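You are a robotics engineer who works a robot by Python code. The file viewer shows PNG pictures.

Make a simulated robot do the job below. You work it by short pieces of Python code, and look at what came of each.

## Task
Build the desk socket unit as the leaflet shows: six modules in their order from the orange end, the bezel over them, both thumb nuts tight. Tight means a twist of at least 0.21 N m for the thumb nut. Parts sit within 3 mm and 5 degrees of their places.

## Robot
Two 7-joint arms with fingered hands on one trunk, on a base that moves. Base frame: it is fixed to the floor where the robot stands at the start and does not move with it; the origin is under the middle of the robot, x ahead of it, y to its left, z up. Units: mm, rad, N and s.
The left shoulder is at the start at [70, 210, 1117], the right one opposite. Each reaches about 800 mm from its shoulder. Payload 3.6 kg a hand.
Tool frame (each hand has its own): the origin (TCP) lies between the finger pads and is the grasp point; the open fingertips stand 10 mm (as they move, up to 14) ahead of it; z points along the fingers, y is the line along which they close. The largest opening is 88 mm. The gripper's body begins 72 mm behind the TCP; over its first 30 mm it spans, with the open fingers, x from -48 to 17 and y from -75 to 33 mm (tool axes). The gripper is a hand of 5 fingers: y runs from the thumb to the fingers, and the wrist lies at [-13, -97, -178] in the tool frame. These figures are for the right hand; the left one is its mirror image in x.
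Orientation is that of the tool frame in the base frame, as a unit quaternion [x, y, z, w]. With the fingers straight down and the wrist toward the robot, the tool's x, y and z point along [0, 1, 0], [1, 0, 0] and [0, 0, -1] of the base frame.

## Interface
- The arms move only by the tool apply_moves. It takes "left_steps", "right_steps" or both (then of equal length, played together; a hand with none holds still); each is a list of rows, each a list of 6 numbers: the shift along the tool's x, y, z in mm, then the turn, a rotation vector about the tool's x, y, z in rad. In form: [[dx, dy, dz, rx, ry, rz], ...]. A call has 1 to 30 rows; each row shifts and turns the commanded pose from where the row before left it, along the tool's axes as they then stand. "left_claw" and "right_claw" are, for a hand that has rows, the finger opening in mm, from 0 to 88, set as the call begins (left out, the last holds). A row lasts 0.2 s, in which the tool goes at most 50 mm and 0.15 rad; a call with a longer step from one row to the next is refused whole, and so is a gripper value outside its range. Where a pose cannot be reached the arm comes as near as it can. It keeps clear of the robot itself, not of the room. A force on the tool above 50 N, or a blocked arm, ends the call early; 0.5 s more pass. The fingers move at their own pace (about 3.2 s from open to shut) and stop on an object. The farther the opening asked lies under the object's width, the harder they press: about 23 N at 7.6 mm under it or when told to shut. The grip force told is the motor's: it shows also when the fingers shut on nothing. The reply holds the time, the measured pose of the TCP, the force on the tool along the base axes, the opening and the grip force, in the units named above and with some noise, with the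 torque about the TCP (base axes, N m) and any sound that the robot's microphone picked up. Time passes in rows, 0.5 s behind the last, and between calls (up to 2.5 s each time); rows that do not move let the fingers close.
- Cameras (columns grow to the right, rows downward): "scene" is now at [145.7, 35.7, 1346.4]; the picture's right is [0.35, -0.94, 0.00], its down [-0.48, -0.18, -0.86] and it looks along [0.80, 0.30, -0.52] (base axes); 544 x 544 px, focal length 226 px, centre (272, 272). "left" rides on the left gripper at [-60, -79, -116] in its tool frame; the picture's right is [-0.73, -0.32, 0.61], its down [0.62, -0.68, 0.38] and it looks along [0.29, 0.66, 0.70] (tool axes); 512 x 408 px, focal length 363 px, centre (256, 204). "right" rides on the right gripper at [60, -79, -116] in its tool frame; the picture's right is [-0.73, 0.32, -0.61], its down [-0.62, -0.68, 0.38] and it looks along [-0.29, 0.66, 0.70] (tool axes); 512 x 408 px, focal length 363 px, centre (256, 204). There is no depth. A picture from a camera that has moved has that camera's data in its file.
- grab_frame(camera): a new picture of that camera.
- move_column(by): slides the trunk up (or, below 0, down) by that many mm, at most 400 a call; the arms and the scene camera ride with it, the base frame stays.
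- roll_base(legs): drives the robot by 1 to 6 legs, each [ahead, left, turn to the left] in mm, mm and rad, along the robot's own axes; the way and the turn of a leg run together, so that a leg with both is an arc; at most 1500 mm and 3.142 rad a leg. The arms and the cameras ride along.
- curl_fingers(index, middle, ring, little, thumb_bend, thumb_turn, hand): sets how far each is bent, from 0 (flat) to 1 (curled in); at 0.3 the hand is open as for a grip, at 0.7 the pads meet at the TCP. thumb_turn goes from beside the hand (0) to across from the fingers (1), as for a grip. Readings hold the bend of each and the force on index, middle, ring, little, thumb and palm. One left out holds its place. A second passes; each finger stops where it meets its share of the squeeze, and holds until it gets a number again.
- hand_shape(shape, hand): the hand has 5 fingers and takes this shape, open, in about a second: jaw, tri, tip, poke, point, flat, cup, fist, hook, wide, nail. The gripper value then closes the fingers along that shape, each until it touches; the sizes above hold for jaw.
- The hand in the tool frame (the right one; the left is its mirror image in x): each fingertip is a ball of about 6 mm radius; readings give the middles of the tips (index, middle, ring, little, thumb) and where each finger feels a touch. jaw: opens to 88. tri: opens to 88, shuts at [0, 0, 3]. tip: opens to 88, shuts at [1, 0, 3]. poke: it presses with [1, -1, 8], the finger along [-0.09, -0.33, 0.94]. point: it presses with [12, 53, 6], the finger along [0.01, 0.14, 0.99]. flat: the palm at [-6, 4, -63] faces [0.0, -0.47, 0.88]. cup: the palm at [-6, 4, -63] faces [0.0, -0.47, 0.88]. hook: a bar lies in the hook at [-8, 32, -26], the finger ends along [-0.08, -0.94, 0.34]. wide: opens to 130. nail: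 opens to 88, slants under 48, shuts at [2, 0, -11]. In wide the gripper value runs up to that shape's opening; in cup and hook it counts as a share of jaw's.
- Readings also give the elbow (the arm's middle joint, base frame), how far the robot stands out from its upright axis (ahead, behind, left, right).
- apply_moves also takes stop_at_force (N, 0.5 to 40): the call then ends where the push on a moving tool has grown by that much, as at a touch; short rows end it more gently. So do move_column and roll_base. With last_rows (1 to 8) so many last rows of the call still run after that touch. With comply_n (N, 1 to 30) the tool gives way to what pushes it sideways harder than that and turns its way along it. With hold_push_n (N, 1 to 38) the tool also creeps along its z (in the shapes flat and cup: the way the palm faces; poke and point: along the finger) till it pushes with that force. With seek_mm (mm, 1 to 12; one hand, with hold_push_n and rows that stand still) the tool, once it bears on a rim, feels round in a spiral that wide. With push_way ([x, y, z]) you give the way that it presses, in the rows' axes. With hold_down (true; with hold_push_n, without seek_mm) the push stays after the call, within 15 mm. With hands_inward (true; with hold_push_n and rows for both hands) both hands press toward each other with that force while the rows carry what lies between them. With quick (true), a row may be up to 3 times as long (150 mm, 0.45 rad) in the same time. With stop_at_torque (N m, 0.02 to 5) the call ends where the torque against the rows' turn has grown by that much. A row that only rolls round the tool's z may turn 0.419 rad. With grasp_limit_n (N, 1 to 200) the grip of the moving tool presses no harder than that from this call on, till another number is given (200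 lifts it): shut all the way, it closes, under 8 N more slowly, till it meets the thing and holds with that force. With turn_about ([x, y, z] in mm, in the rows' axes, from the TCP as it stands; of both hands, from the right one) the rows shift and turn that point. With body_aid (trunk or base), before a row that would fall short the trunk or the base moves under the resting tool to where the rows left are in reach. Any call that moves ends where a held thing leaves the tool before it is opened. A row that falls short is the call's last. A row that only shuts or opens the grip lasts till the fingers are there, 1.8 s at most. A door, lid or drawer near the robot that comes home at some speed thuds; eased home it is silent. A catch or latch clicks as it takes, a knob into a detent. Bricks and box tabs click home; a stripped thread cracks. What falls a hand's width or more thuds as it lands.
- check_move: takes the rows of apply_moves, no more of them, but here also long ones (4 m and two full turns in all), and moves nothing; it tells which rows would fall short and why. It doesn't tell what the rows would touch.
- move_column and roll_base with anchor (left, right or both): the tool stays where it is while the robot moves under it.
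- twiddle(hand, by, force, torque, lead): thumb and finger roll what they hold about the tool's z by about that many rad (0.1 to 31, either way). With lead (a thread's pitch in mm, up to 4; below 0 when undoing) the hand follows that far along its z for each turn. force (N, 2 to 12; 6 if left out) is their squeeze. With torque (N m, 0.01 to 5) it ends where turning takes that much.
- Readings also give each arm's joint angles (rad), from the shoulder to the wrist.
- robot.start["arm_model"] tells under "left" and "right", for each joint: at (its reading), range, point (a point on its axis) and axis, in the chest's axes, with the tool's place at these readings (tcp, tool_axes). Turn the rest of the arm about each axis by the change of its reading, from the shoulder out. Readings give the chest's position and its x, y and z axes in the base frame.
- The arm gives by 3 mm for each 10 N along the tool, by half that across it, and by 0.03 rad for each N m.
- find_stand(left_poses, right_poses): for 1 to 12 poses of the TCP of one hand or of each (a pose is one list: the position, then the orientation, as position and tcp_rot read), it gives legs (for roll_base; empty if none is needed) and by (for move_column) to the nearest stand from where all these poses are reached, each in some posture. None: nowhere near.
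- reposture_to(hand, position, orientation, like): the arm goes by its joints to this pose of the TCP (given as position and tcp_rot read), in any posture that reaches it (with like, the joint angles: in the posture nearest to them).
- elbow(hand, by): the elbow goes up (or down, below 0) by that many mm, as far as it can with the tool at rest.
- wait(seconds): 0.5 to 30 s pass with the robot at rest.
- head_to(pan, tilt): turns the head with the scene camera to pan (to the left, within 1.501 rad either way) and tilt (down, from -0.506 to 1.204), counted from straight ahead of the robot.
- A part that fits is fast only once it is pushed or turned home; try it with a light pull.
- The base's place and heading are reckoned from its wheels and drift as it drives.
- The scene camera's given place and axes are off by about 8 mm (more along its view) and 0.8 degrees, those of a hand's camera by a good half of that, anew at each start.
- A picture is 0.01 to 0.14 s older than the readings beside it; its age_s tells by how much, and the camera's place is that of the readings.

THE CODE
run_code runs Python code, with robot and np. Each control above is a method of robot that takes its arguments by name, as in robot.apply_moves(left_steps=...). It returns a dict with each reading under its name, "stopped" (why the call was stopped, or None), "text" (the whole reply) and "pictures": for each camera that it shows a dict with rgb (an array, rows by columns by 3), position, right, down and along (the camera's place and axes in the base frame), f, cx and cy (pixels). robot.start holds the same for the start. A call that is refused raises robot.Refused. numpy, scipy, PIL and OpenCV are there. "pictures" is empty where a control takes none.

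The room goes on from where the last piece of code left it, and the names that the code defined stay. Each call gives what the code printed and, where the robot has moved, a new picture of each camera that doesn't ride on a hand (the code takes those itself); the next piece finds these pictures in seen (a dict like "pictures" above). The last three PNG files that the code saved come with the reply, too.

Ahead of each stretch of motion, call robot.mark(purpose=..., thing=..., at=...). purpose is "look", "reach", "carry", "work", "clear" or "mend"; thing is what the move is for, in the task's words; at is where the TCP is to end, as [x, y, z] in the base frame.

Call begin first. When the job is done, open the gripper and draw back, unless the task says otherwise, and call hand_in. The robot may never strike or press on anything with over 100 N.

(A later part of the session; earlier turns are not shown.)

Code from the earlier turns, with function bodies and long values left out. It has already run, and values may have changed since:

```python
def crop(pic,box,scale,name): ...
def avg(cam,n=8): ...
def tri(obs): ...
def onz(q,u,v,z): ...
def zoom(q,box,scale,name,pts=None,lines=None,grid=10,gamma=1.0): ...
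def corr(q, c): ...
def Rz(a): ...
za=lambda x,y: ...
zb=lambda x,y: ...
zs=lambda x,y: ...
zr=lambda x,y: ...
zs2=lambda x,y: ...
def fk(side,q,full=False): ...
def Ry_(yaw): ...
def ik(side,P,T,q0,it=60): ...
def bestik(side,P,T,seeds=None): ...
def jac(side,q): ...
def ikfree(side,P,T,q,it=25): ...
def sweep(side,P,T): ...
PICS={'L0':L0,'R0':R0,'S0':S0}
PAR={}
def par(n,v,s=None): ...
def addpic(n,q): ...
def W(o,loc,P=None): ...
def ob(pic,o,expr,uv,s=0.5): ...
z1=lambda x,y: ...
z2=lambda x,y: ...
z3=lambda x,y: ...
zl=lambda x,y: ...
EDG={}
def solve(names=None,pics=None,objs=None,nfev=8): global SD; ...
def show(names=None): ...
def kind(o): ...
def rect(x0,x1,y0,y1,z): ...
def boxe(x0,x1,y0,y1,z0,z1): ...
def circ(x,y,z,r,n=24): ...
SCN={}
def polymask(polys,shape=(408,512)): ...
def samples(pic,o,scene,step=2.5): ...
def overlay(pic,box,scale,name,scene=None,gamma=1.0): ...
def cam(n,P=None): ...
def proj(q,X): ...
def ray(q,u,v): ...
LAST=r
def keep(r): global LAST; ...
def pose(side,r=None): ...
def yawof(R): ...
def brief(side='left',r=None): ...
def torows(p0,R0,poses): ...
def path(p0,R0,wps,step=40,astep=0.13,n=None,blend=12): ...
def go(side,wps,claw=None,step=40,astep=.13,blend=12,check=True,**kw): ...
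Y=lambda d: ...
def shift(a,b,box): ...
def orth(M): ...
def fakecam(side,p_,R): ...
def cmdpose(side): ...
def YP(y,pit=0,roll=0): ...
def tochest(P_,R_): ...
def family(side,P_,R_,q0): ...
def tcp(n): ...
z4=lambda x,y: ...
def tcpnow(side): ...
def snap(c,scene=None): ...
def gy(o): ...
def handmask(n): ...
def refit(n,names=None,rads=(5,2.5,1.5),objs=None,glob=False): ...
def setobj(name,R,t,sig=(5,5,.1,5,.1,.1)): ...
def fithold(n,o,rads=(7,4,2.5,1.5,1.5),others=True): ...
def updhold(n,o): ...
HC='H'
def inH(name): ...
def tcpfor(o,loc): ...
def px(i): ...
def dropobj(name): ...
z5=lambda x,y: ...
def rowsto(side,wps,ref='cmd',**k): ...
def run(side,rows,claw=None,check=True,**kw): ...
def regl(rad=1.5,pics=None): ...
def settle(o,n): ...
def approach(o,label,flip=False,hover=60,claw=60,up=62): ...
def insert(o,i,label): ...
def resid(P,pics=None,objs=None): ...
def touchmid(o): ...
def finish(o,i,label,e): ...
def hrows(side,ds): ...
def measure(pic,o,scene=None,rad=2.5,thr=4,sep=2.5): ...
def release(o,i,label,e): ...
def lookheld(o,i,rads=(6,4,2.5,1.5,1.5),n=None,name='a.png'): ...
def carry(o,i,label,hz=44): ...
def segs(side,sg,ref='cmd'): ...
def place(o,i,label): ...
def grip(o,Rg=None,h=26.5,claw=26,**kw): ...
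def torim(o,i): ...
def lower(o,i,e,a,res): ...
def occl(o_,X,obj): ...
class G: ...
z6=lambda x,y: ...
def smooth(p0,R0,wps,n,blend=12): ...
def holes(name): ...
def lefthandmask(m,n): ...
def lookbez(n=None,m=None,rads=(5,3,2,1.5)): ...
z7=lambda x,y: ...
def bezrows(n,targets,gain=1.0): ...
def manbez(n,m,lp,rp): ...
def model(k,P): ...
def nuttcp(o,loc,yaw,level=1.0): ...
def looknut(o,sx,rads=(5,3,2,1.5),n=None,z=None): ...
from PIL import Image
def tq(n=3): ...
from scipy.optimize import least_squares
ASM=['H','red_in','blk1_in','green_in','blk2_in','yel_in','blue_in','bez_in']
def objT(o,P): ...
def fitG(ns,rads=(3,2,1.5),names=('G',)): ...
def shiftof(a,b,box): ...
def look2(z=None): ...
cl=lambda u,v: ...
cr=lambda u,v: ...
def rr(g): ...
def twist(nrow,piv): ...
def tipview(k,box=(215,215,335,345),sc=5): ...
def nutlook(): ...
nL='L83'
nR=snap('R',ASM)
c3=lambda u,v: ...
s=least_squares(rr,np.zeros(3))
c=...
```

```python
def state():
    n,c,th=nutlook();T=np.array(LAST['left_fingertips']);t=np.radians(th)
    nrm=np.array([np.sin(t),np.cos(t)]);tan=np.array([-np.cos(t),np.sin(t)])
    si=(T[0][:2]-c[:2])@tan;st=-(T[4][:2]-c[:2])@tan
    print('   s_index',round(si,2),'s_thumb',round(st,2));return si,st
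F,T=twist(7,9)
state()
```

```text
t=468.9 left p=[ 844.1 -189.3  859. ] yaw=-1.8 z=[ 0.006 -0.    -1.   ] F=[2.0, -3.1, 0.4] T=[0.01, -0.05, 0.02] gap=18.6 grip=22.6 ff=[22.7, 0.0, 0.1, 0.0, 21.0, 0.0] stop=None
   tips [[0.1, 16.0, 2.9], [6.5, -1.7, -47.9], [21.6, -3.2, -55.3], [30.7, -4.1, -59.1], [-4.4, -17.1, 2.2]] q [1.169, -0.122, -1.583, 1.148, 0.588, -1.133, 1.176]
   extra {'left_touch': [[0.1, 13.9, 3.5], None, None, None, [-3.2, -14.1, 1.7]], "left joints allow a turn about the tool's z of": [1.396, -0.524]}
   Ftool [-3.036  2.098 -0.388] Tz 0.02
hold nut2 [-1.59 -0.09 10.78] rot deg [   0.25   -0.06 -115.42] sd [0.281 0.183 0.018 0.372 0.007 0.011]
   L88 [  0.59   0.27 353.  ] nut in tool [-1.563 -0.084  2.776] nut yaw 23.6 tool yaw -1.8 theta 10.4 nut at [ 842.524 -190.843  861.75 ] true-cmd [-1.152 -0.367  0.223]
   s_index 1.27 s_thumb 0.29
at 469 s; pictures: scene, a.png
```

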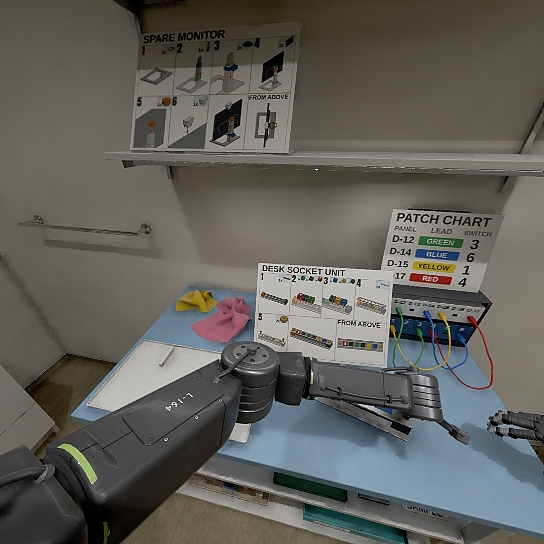

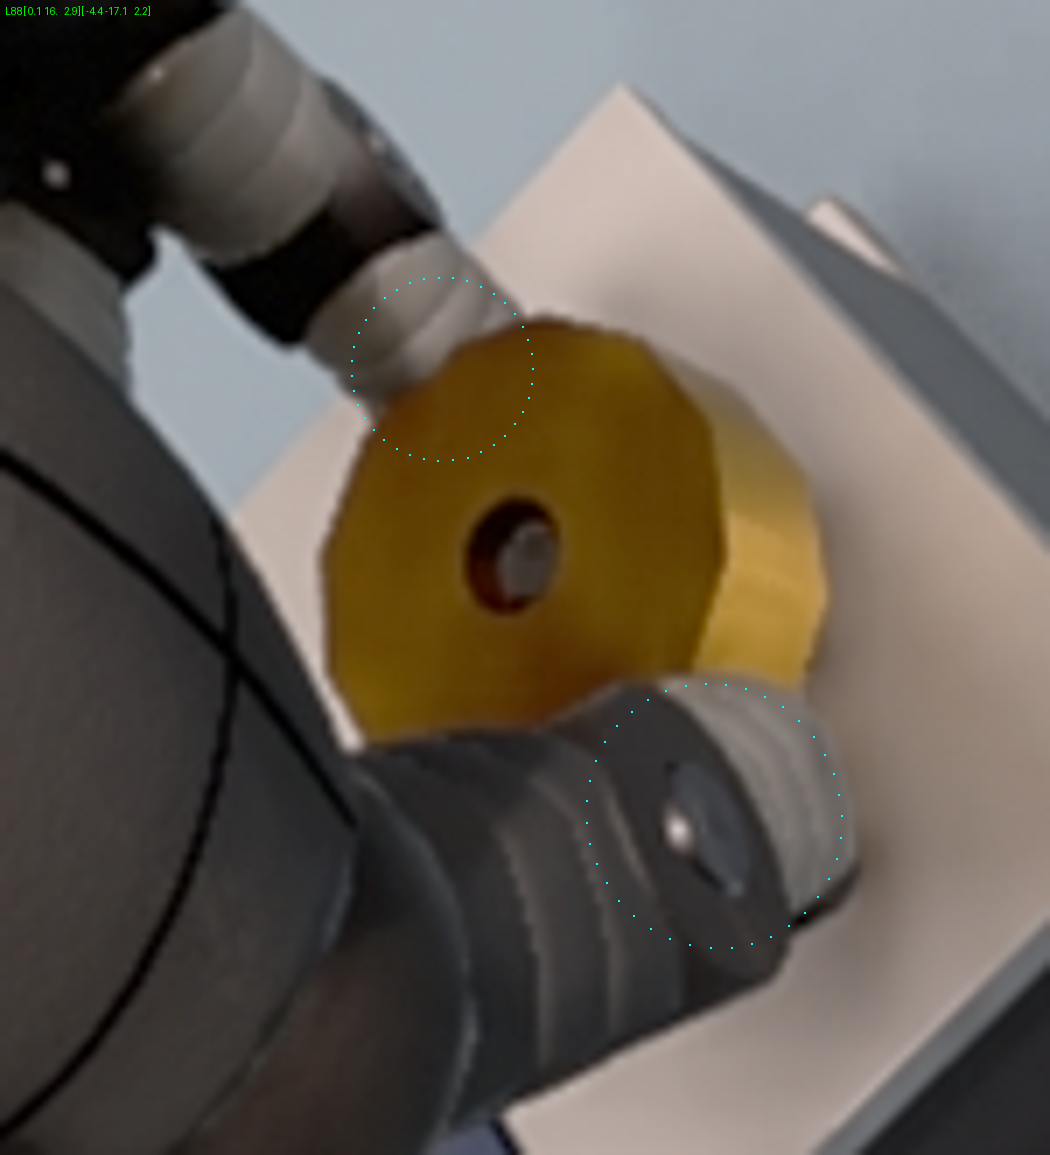

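```python
F,T=twist(4,2)
state()
```

```text
t=470.0 left p=[ 844.5 -188.9  858.9] yaw=-9.7 z=[ 0.004  0.001 -1.   ] F=[1.1, -3.4, 0.0] T=[0.03, -0.04, 0.28] gap=18.4 grip=23.6 ff=[23.2, 0.0, 0.1, 0.1, 23.0, 0.0] stop=None
   tips [[0.1, 16.0, 2.9], [6.5, -1.7, -47.9], [21.6, -3.2, -55.3], [30.7, -4.1, -59.1], [-4.4, -17.2, 2.5]] q [1.189, -0.091, -1.602, 1.164, 0.654, -1.037, 1.049]
   extra {'left_touch': [[-1.6, 13.1, 3.2], None, None, None, [-3.5, -13.9, 1.6]], "left joints allow a turn about the tool's z of": [1.222, -0.698]}
   Ftool [-3.167  1.655  0.001] Tz 0.28
hold nut2 [-2.07 -0.36 10.61] rot deg [   0.21    0.61 -122.69] sd [0.31  0.148 0.017 0.396 0.007 0.01 ]
   L89 [  0.63   0.42 370.  ] nut in tool [-2.077 -0.289  2.61 ] nut yaw 23.1 tool yaw -9.6 theta 17.7 nut at [ 842.633 -190.995  861.562] true-cmd [-0.929  0.063  0.616]
   s_index 2.88 s_thumb 2.93
at 470 s; pictures: scene, a.png
```

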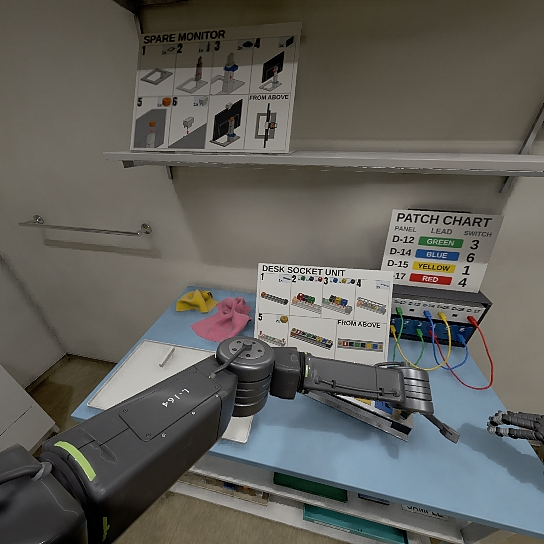

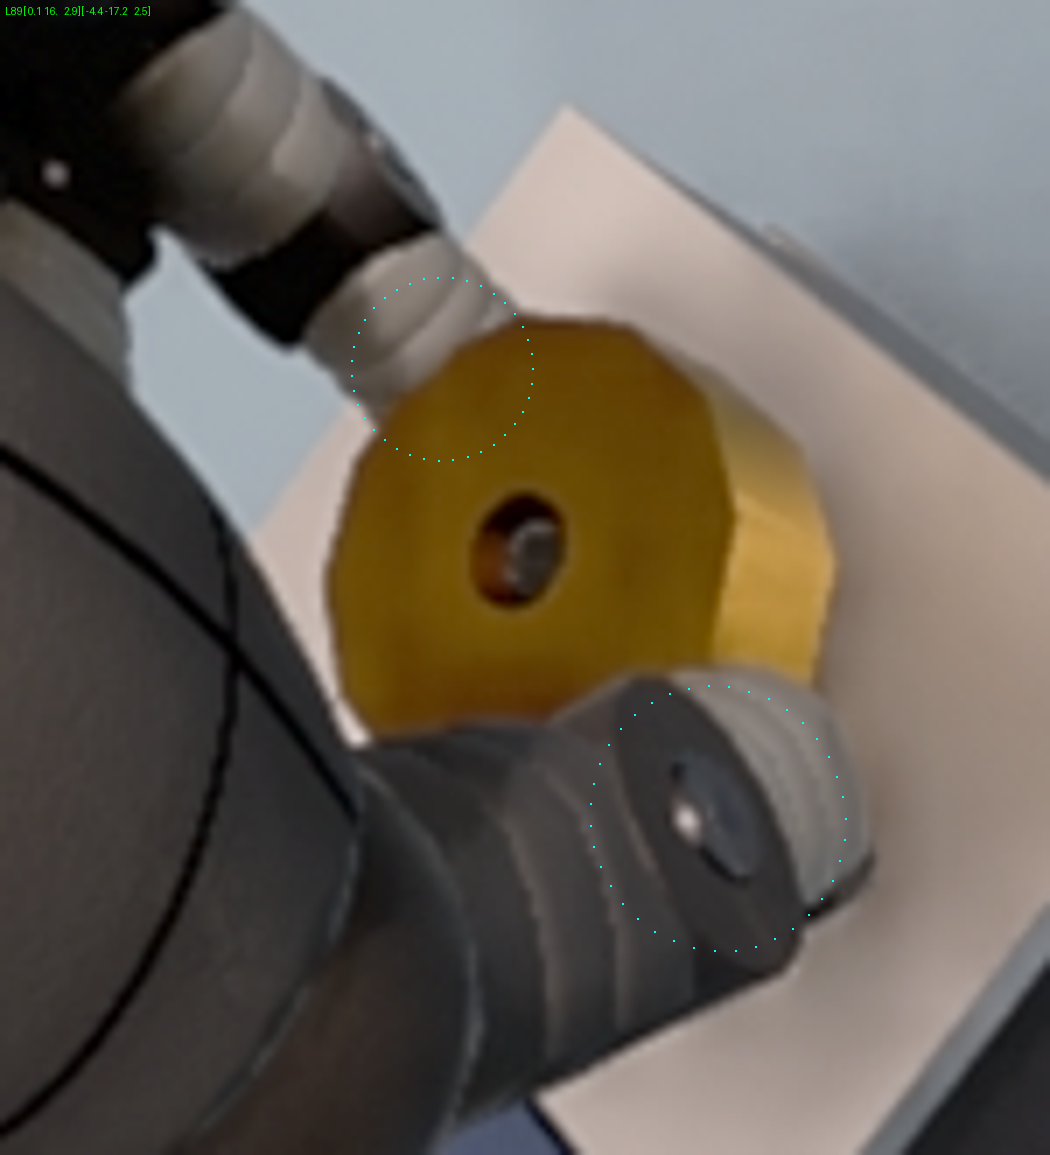

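```python
tq(4);state()
```

```text
Tz [0.28, 0.3, 0.25, 0.29, 0.32] mean 0.288 F tool [-5.851  0.783  0.102] touch [[-1.1, 13.4, 3.5], None, None, None, [-1.3, -14.4, 2.1]] ff [24.4, 0.0, 0.0, 0.0, 24.7, 0.1] tips [0.1, 16.0, 2.9] [-2.1, -16.7, 1.5]
hold nut2 [-1.44 -0.31 10.57] rot deg [   0.2     0.6  -118.92] sd [0.291 0.157 0.018 0.378 0.008 0.01 ]
   L90 [  0.63   0.37 367.  ] nut in tool [-1.457 -0.238  2.571] nut yaw 19.4 tool yaw -9.6 theta 13.9 nut at [ 842.439 -191.121  861.918] true-cmd [-1.797 -0.022  0.113]
   s_index 2.4 s_thumb 3.34
at 472 s; pictures: scene, a.png
```

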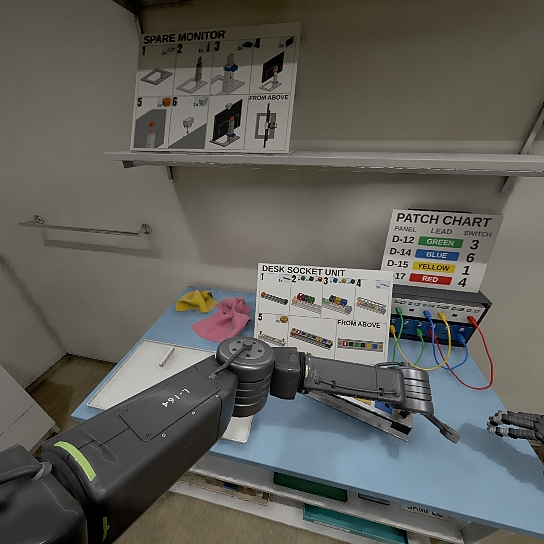

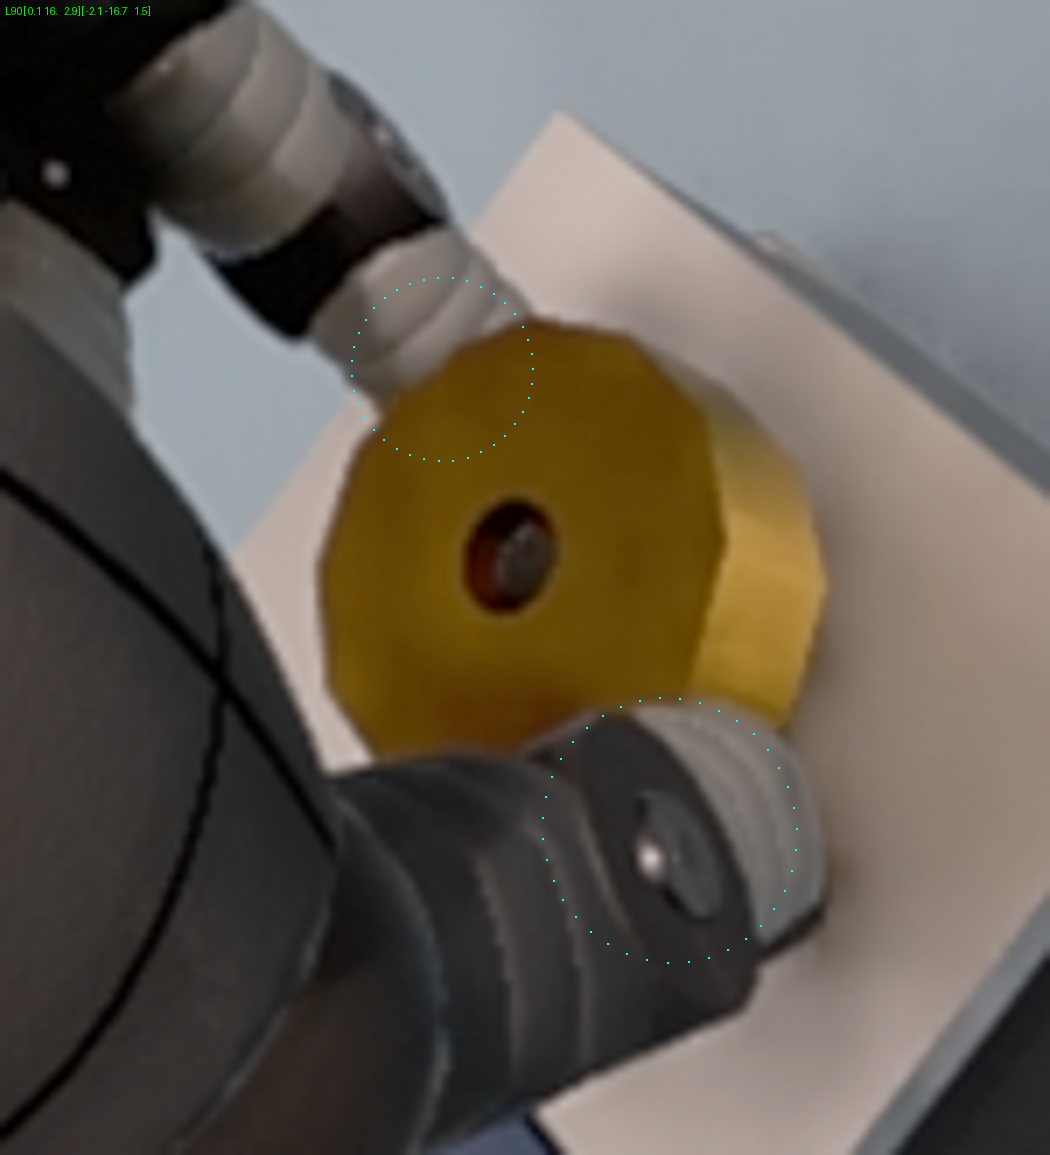

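```python
END=np.array([690,-60,1010.])
robot.mark(purpose='clear',thing='thumb nut at the dark end',at=[float(x) for x in END])
run('left',[[0,0,0,0,0,-0.055]]*2,check=False)
run('left',[[0]*6]*2,claw=44,check=False)
n,c,th=nutlook()
```

```text
t=472.8 left p=[ 843.1 -189.7  861.1] yaw=-3.5 z=[ 0.001 -0.001 -1.   ] F=[0.3, -5.6, 1.0] T=[-0.02, -0.09, 0.29] gap=19.0 grip=22.8 ff=[23.3, 0.0, 0.0, 0.0, 23.6, 0.0] stop=None
   tips [[-0.7, 16.2, 4.0], [6.5, -1.7, -47.9], [21.6, -3.2, -55.3], [30.7, -4.1, -59.1], [1.2, -16.4, 2.0]] q [1.176, -0.115, -1.593, 1.15, 0.607, -1.105, 1.155]
   extra {'left_touch': [[-0.3, 13.0, 4.4], None, None, None, [2.0, -14.5, 1.9]], "left joints allow a turn about the tool's z of": [1.396, -0.698]}
t=474.9 left p=[ 843.2 -190.8  860.5] yaw=-3.4 z=[ 0.003 -0.003 -1.   ] F=[0.2, 0.4, -0.5] T=[0.0, 0.01, 0.02] gap=44.2 grip=0.1 ff=[0.0, 0.0, 0.0, 0.0, 0.0, 0.1] stop=None
   tips [[0.3, 28.3, 4.1], [6.8, -4.6, -39.9], [21.1, -6.1, -47.6], [31.2, -6.9, -52.9], [-0.1, -29.2, 1.6]] q [1.178, -0.119, -1.593, 1.147, 0.609, -1.107, 1.154]
   extra {'left_mean force': [0.04, -1.05, 0.03], 'right_mean force': [0.04, 0.0, 0.14], "left joints allow a turn about the tool's z of": [1.396, -0.698]}
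hold nut2 [-1.02 -0.21 10.74] rot deg [   0.07    0.57 -112.32] sd [0.194 0.133 0.013 0.304 0.006 0.006]
   L91 [  0.56   0.25 380.  ] nut in tool [-1.051 -0.146  2.743] nut yaw 18.9 tool yaw -3.5 theta 7.3 nut at [ 842.571 -190.886  861.725] true-cmd [-1.933 -0.597  0.023]
at 475 s; pictures: scene, a.png
```

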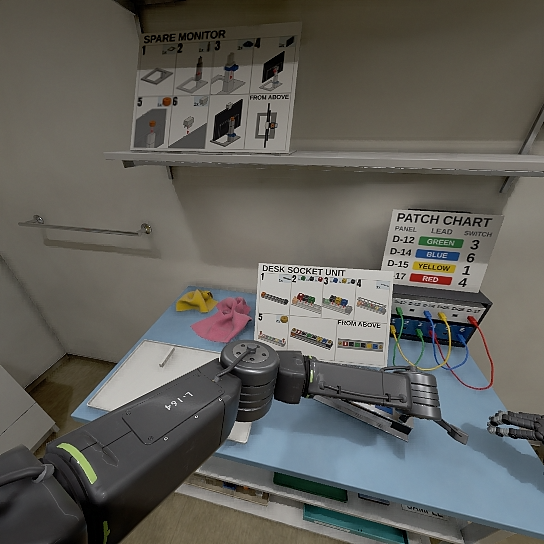

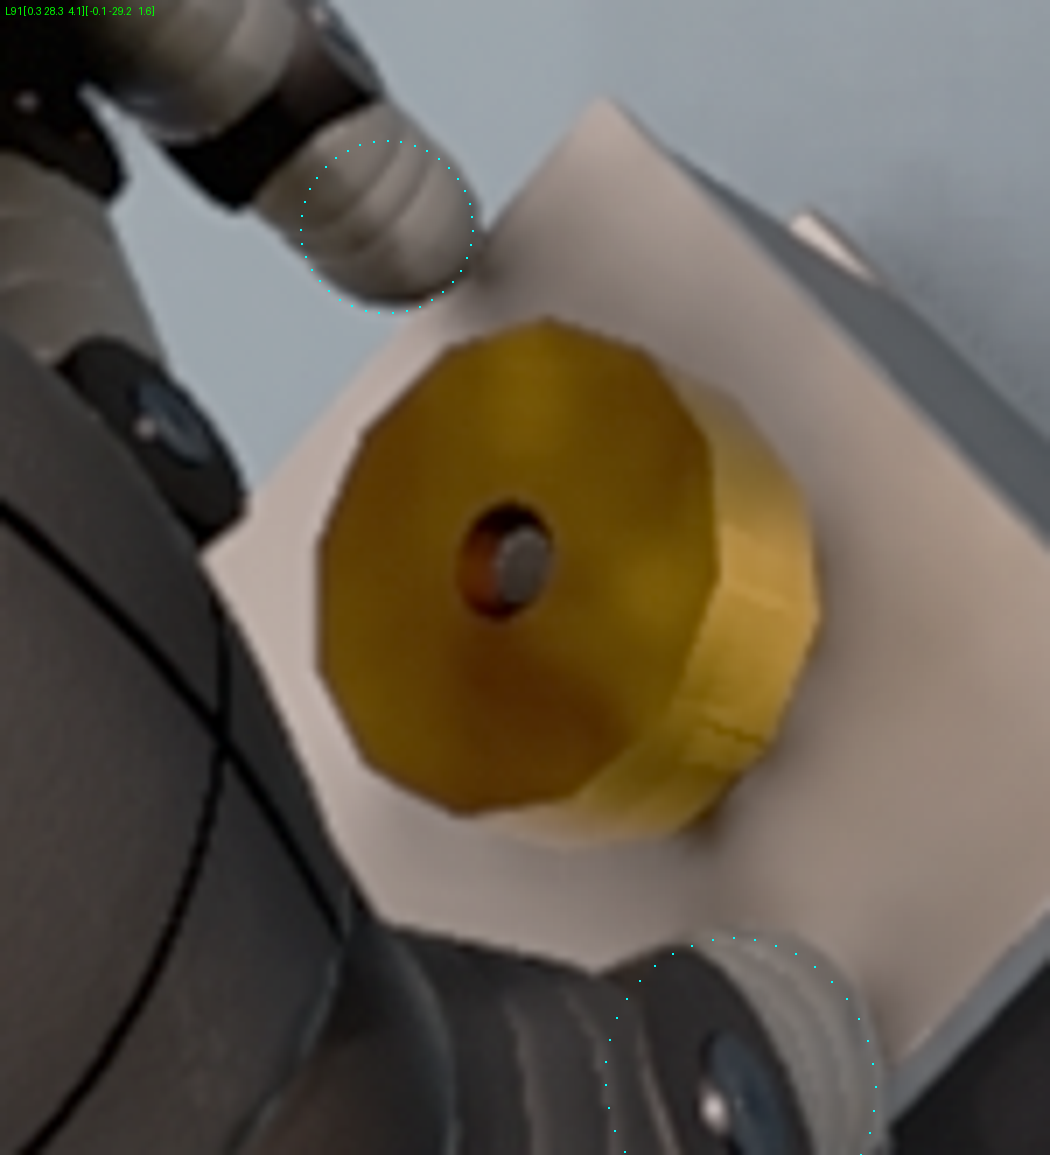

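```python
END=np.array([655,110,965.])
robot.mark(purpose='clear',thing='desk socket unit',at=[float(x) for x in END])
p0,R0=tcpnow('left')
ps=smooth(p0,R0,[(p0+[0,0,55],R0),(END,Y(5))],15,blend=25)
rows=torows(p0,R0,ps)
run('left',rows,claw=88)
n=snap('L',ASM);m=snap('R',ASM);sN=snap('S',ASM)
fitG([n,m],rads=(3,2,1.5))
Image.fromarray(PICS[n]['rgb'].astype(np.uint8)).resize((1280,1020),Image.LANCZOS).save('a.png')
overlay(m,(0,0,400,300),3,'b.png')
Image.fromarray(PICS[sN]['rgb'].astype(np.uint8)).crop((235,255,435,455)).resize((1200,1200),Image.LANCZOS).save('c.png')
```

```text
t=478.3 left p=[655.5 112.1 966.2] yaw=4.8 z=[ 0.007  0.002 -1.   ] F=[-0.4, 0.3, -0.7] T=[-0.02, 0.02, -0.02] gap=82.2 grip=0.1 ff=[0.0, 0.0, 0.0, 0.0, 0.0, 0.1] stop=None
   tips [[0.0, 49.3, 1.9], [6.8, -4.6, -39.9], [21.1, -6.1, -47.6], [31.1, -7.2, -52.6], [0.1, -50.4, 0.7]] q [1.613, 1.082, -1.834, 2.363, 0.784, -1.157, 1.3]
   extra {"left joints allow a turn about the tool's z of": [2.967, -2.094]}
G [-13.034   0.912   0.   ] [ 0.    -0.    -6.648] (np.float64(0.9312268812288853), np.float64(0.3500197737561748), 1995) [array([ 0.121, -0.059,  0.164]), array([-0.212,  0.005,  0.091])]
at 478 s; pictures: scene, a.png, b.png, c.png
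```

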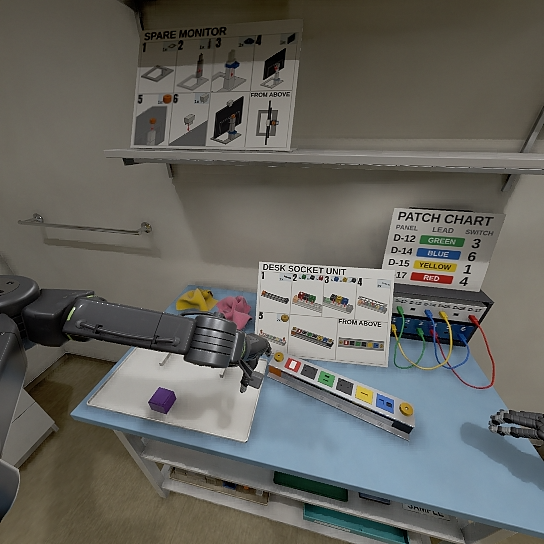

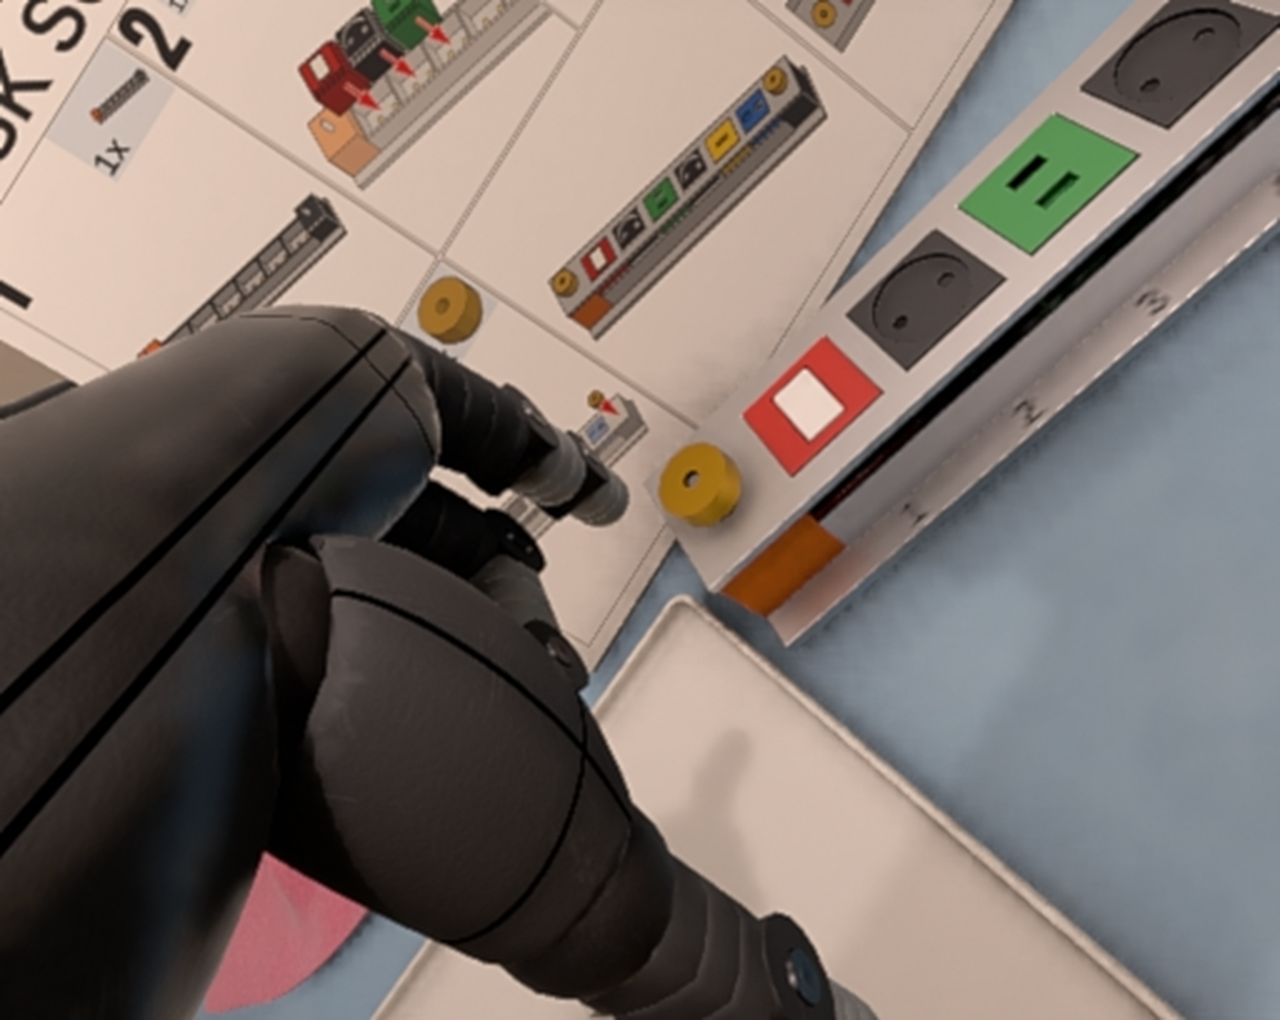

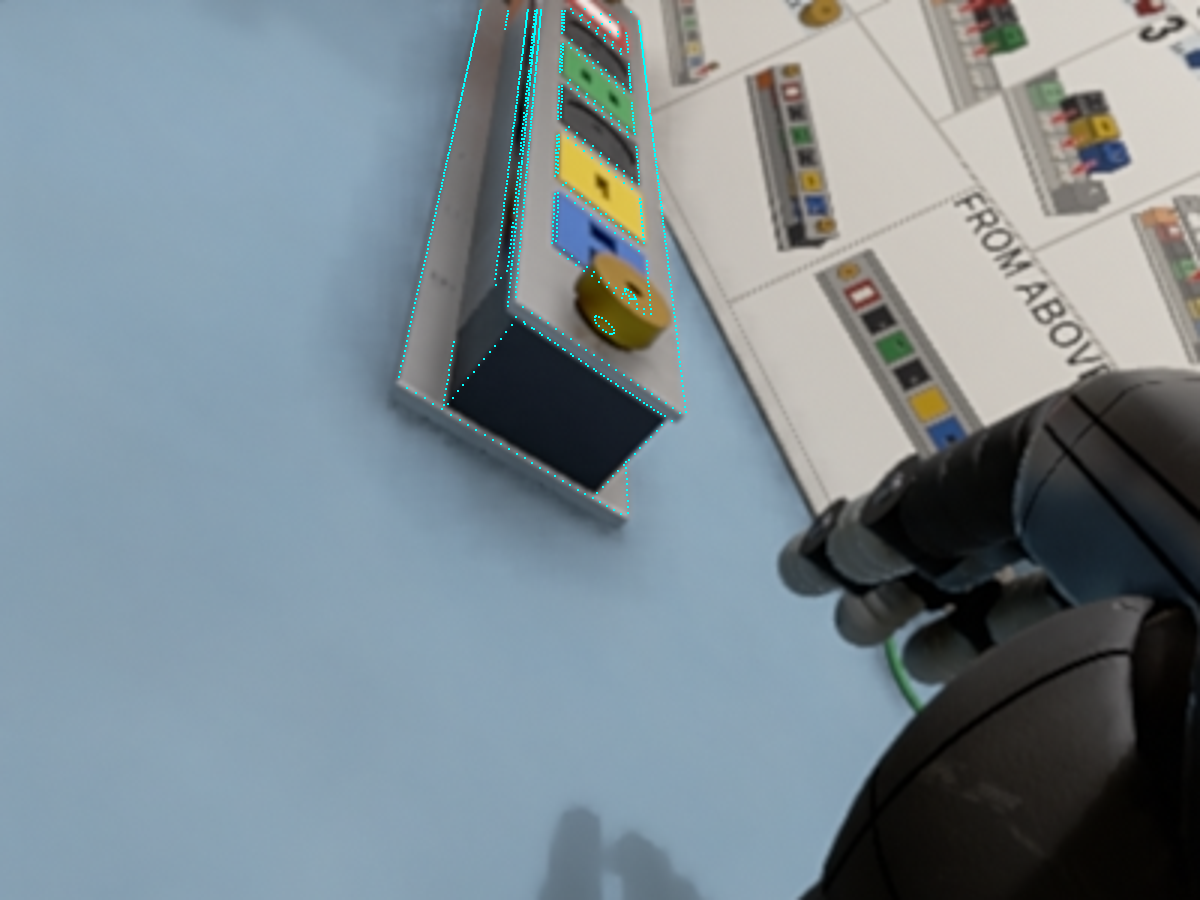

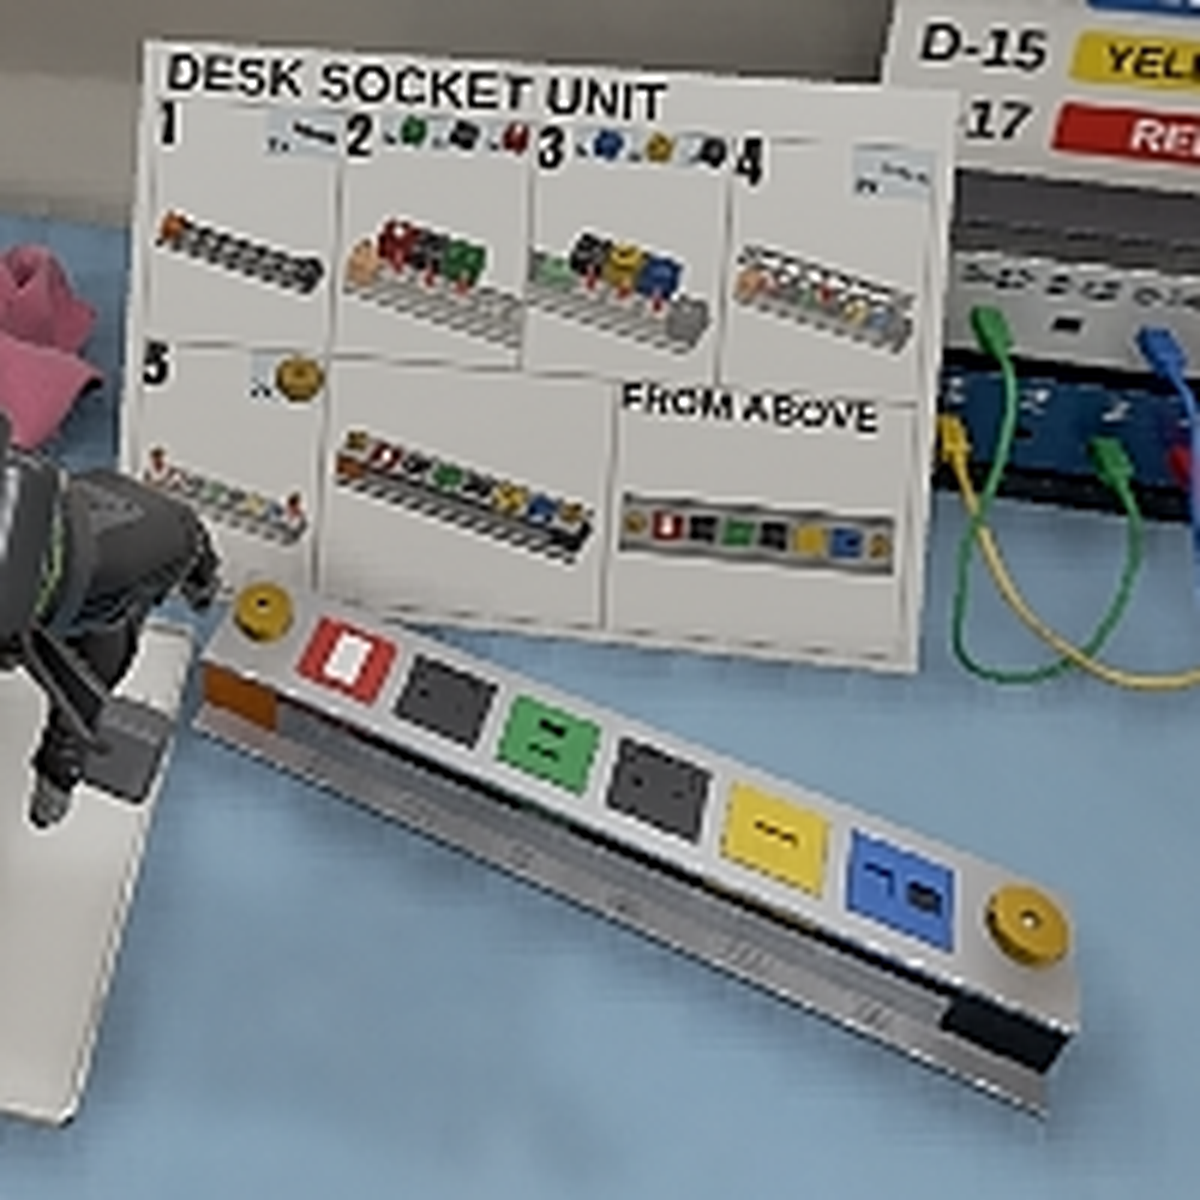

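Request:
hand_in()

```text
Handed in.
```

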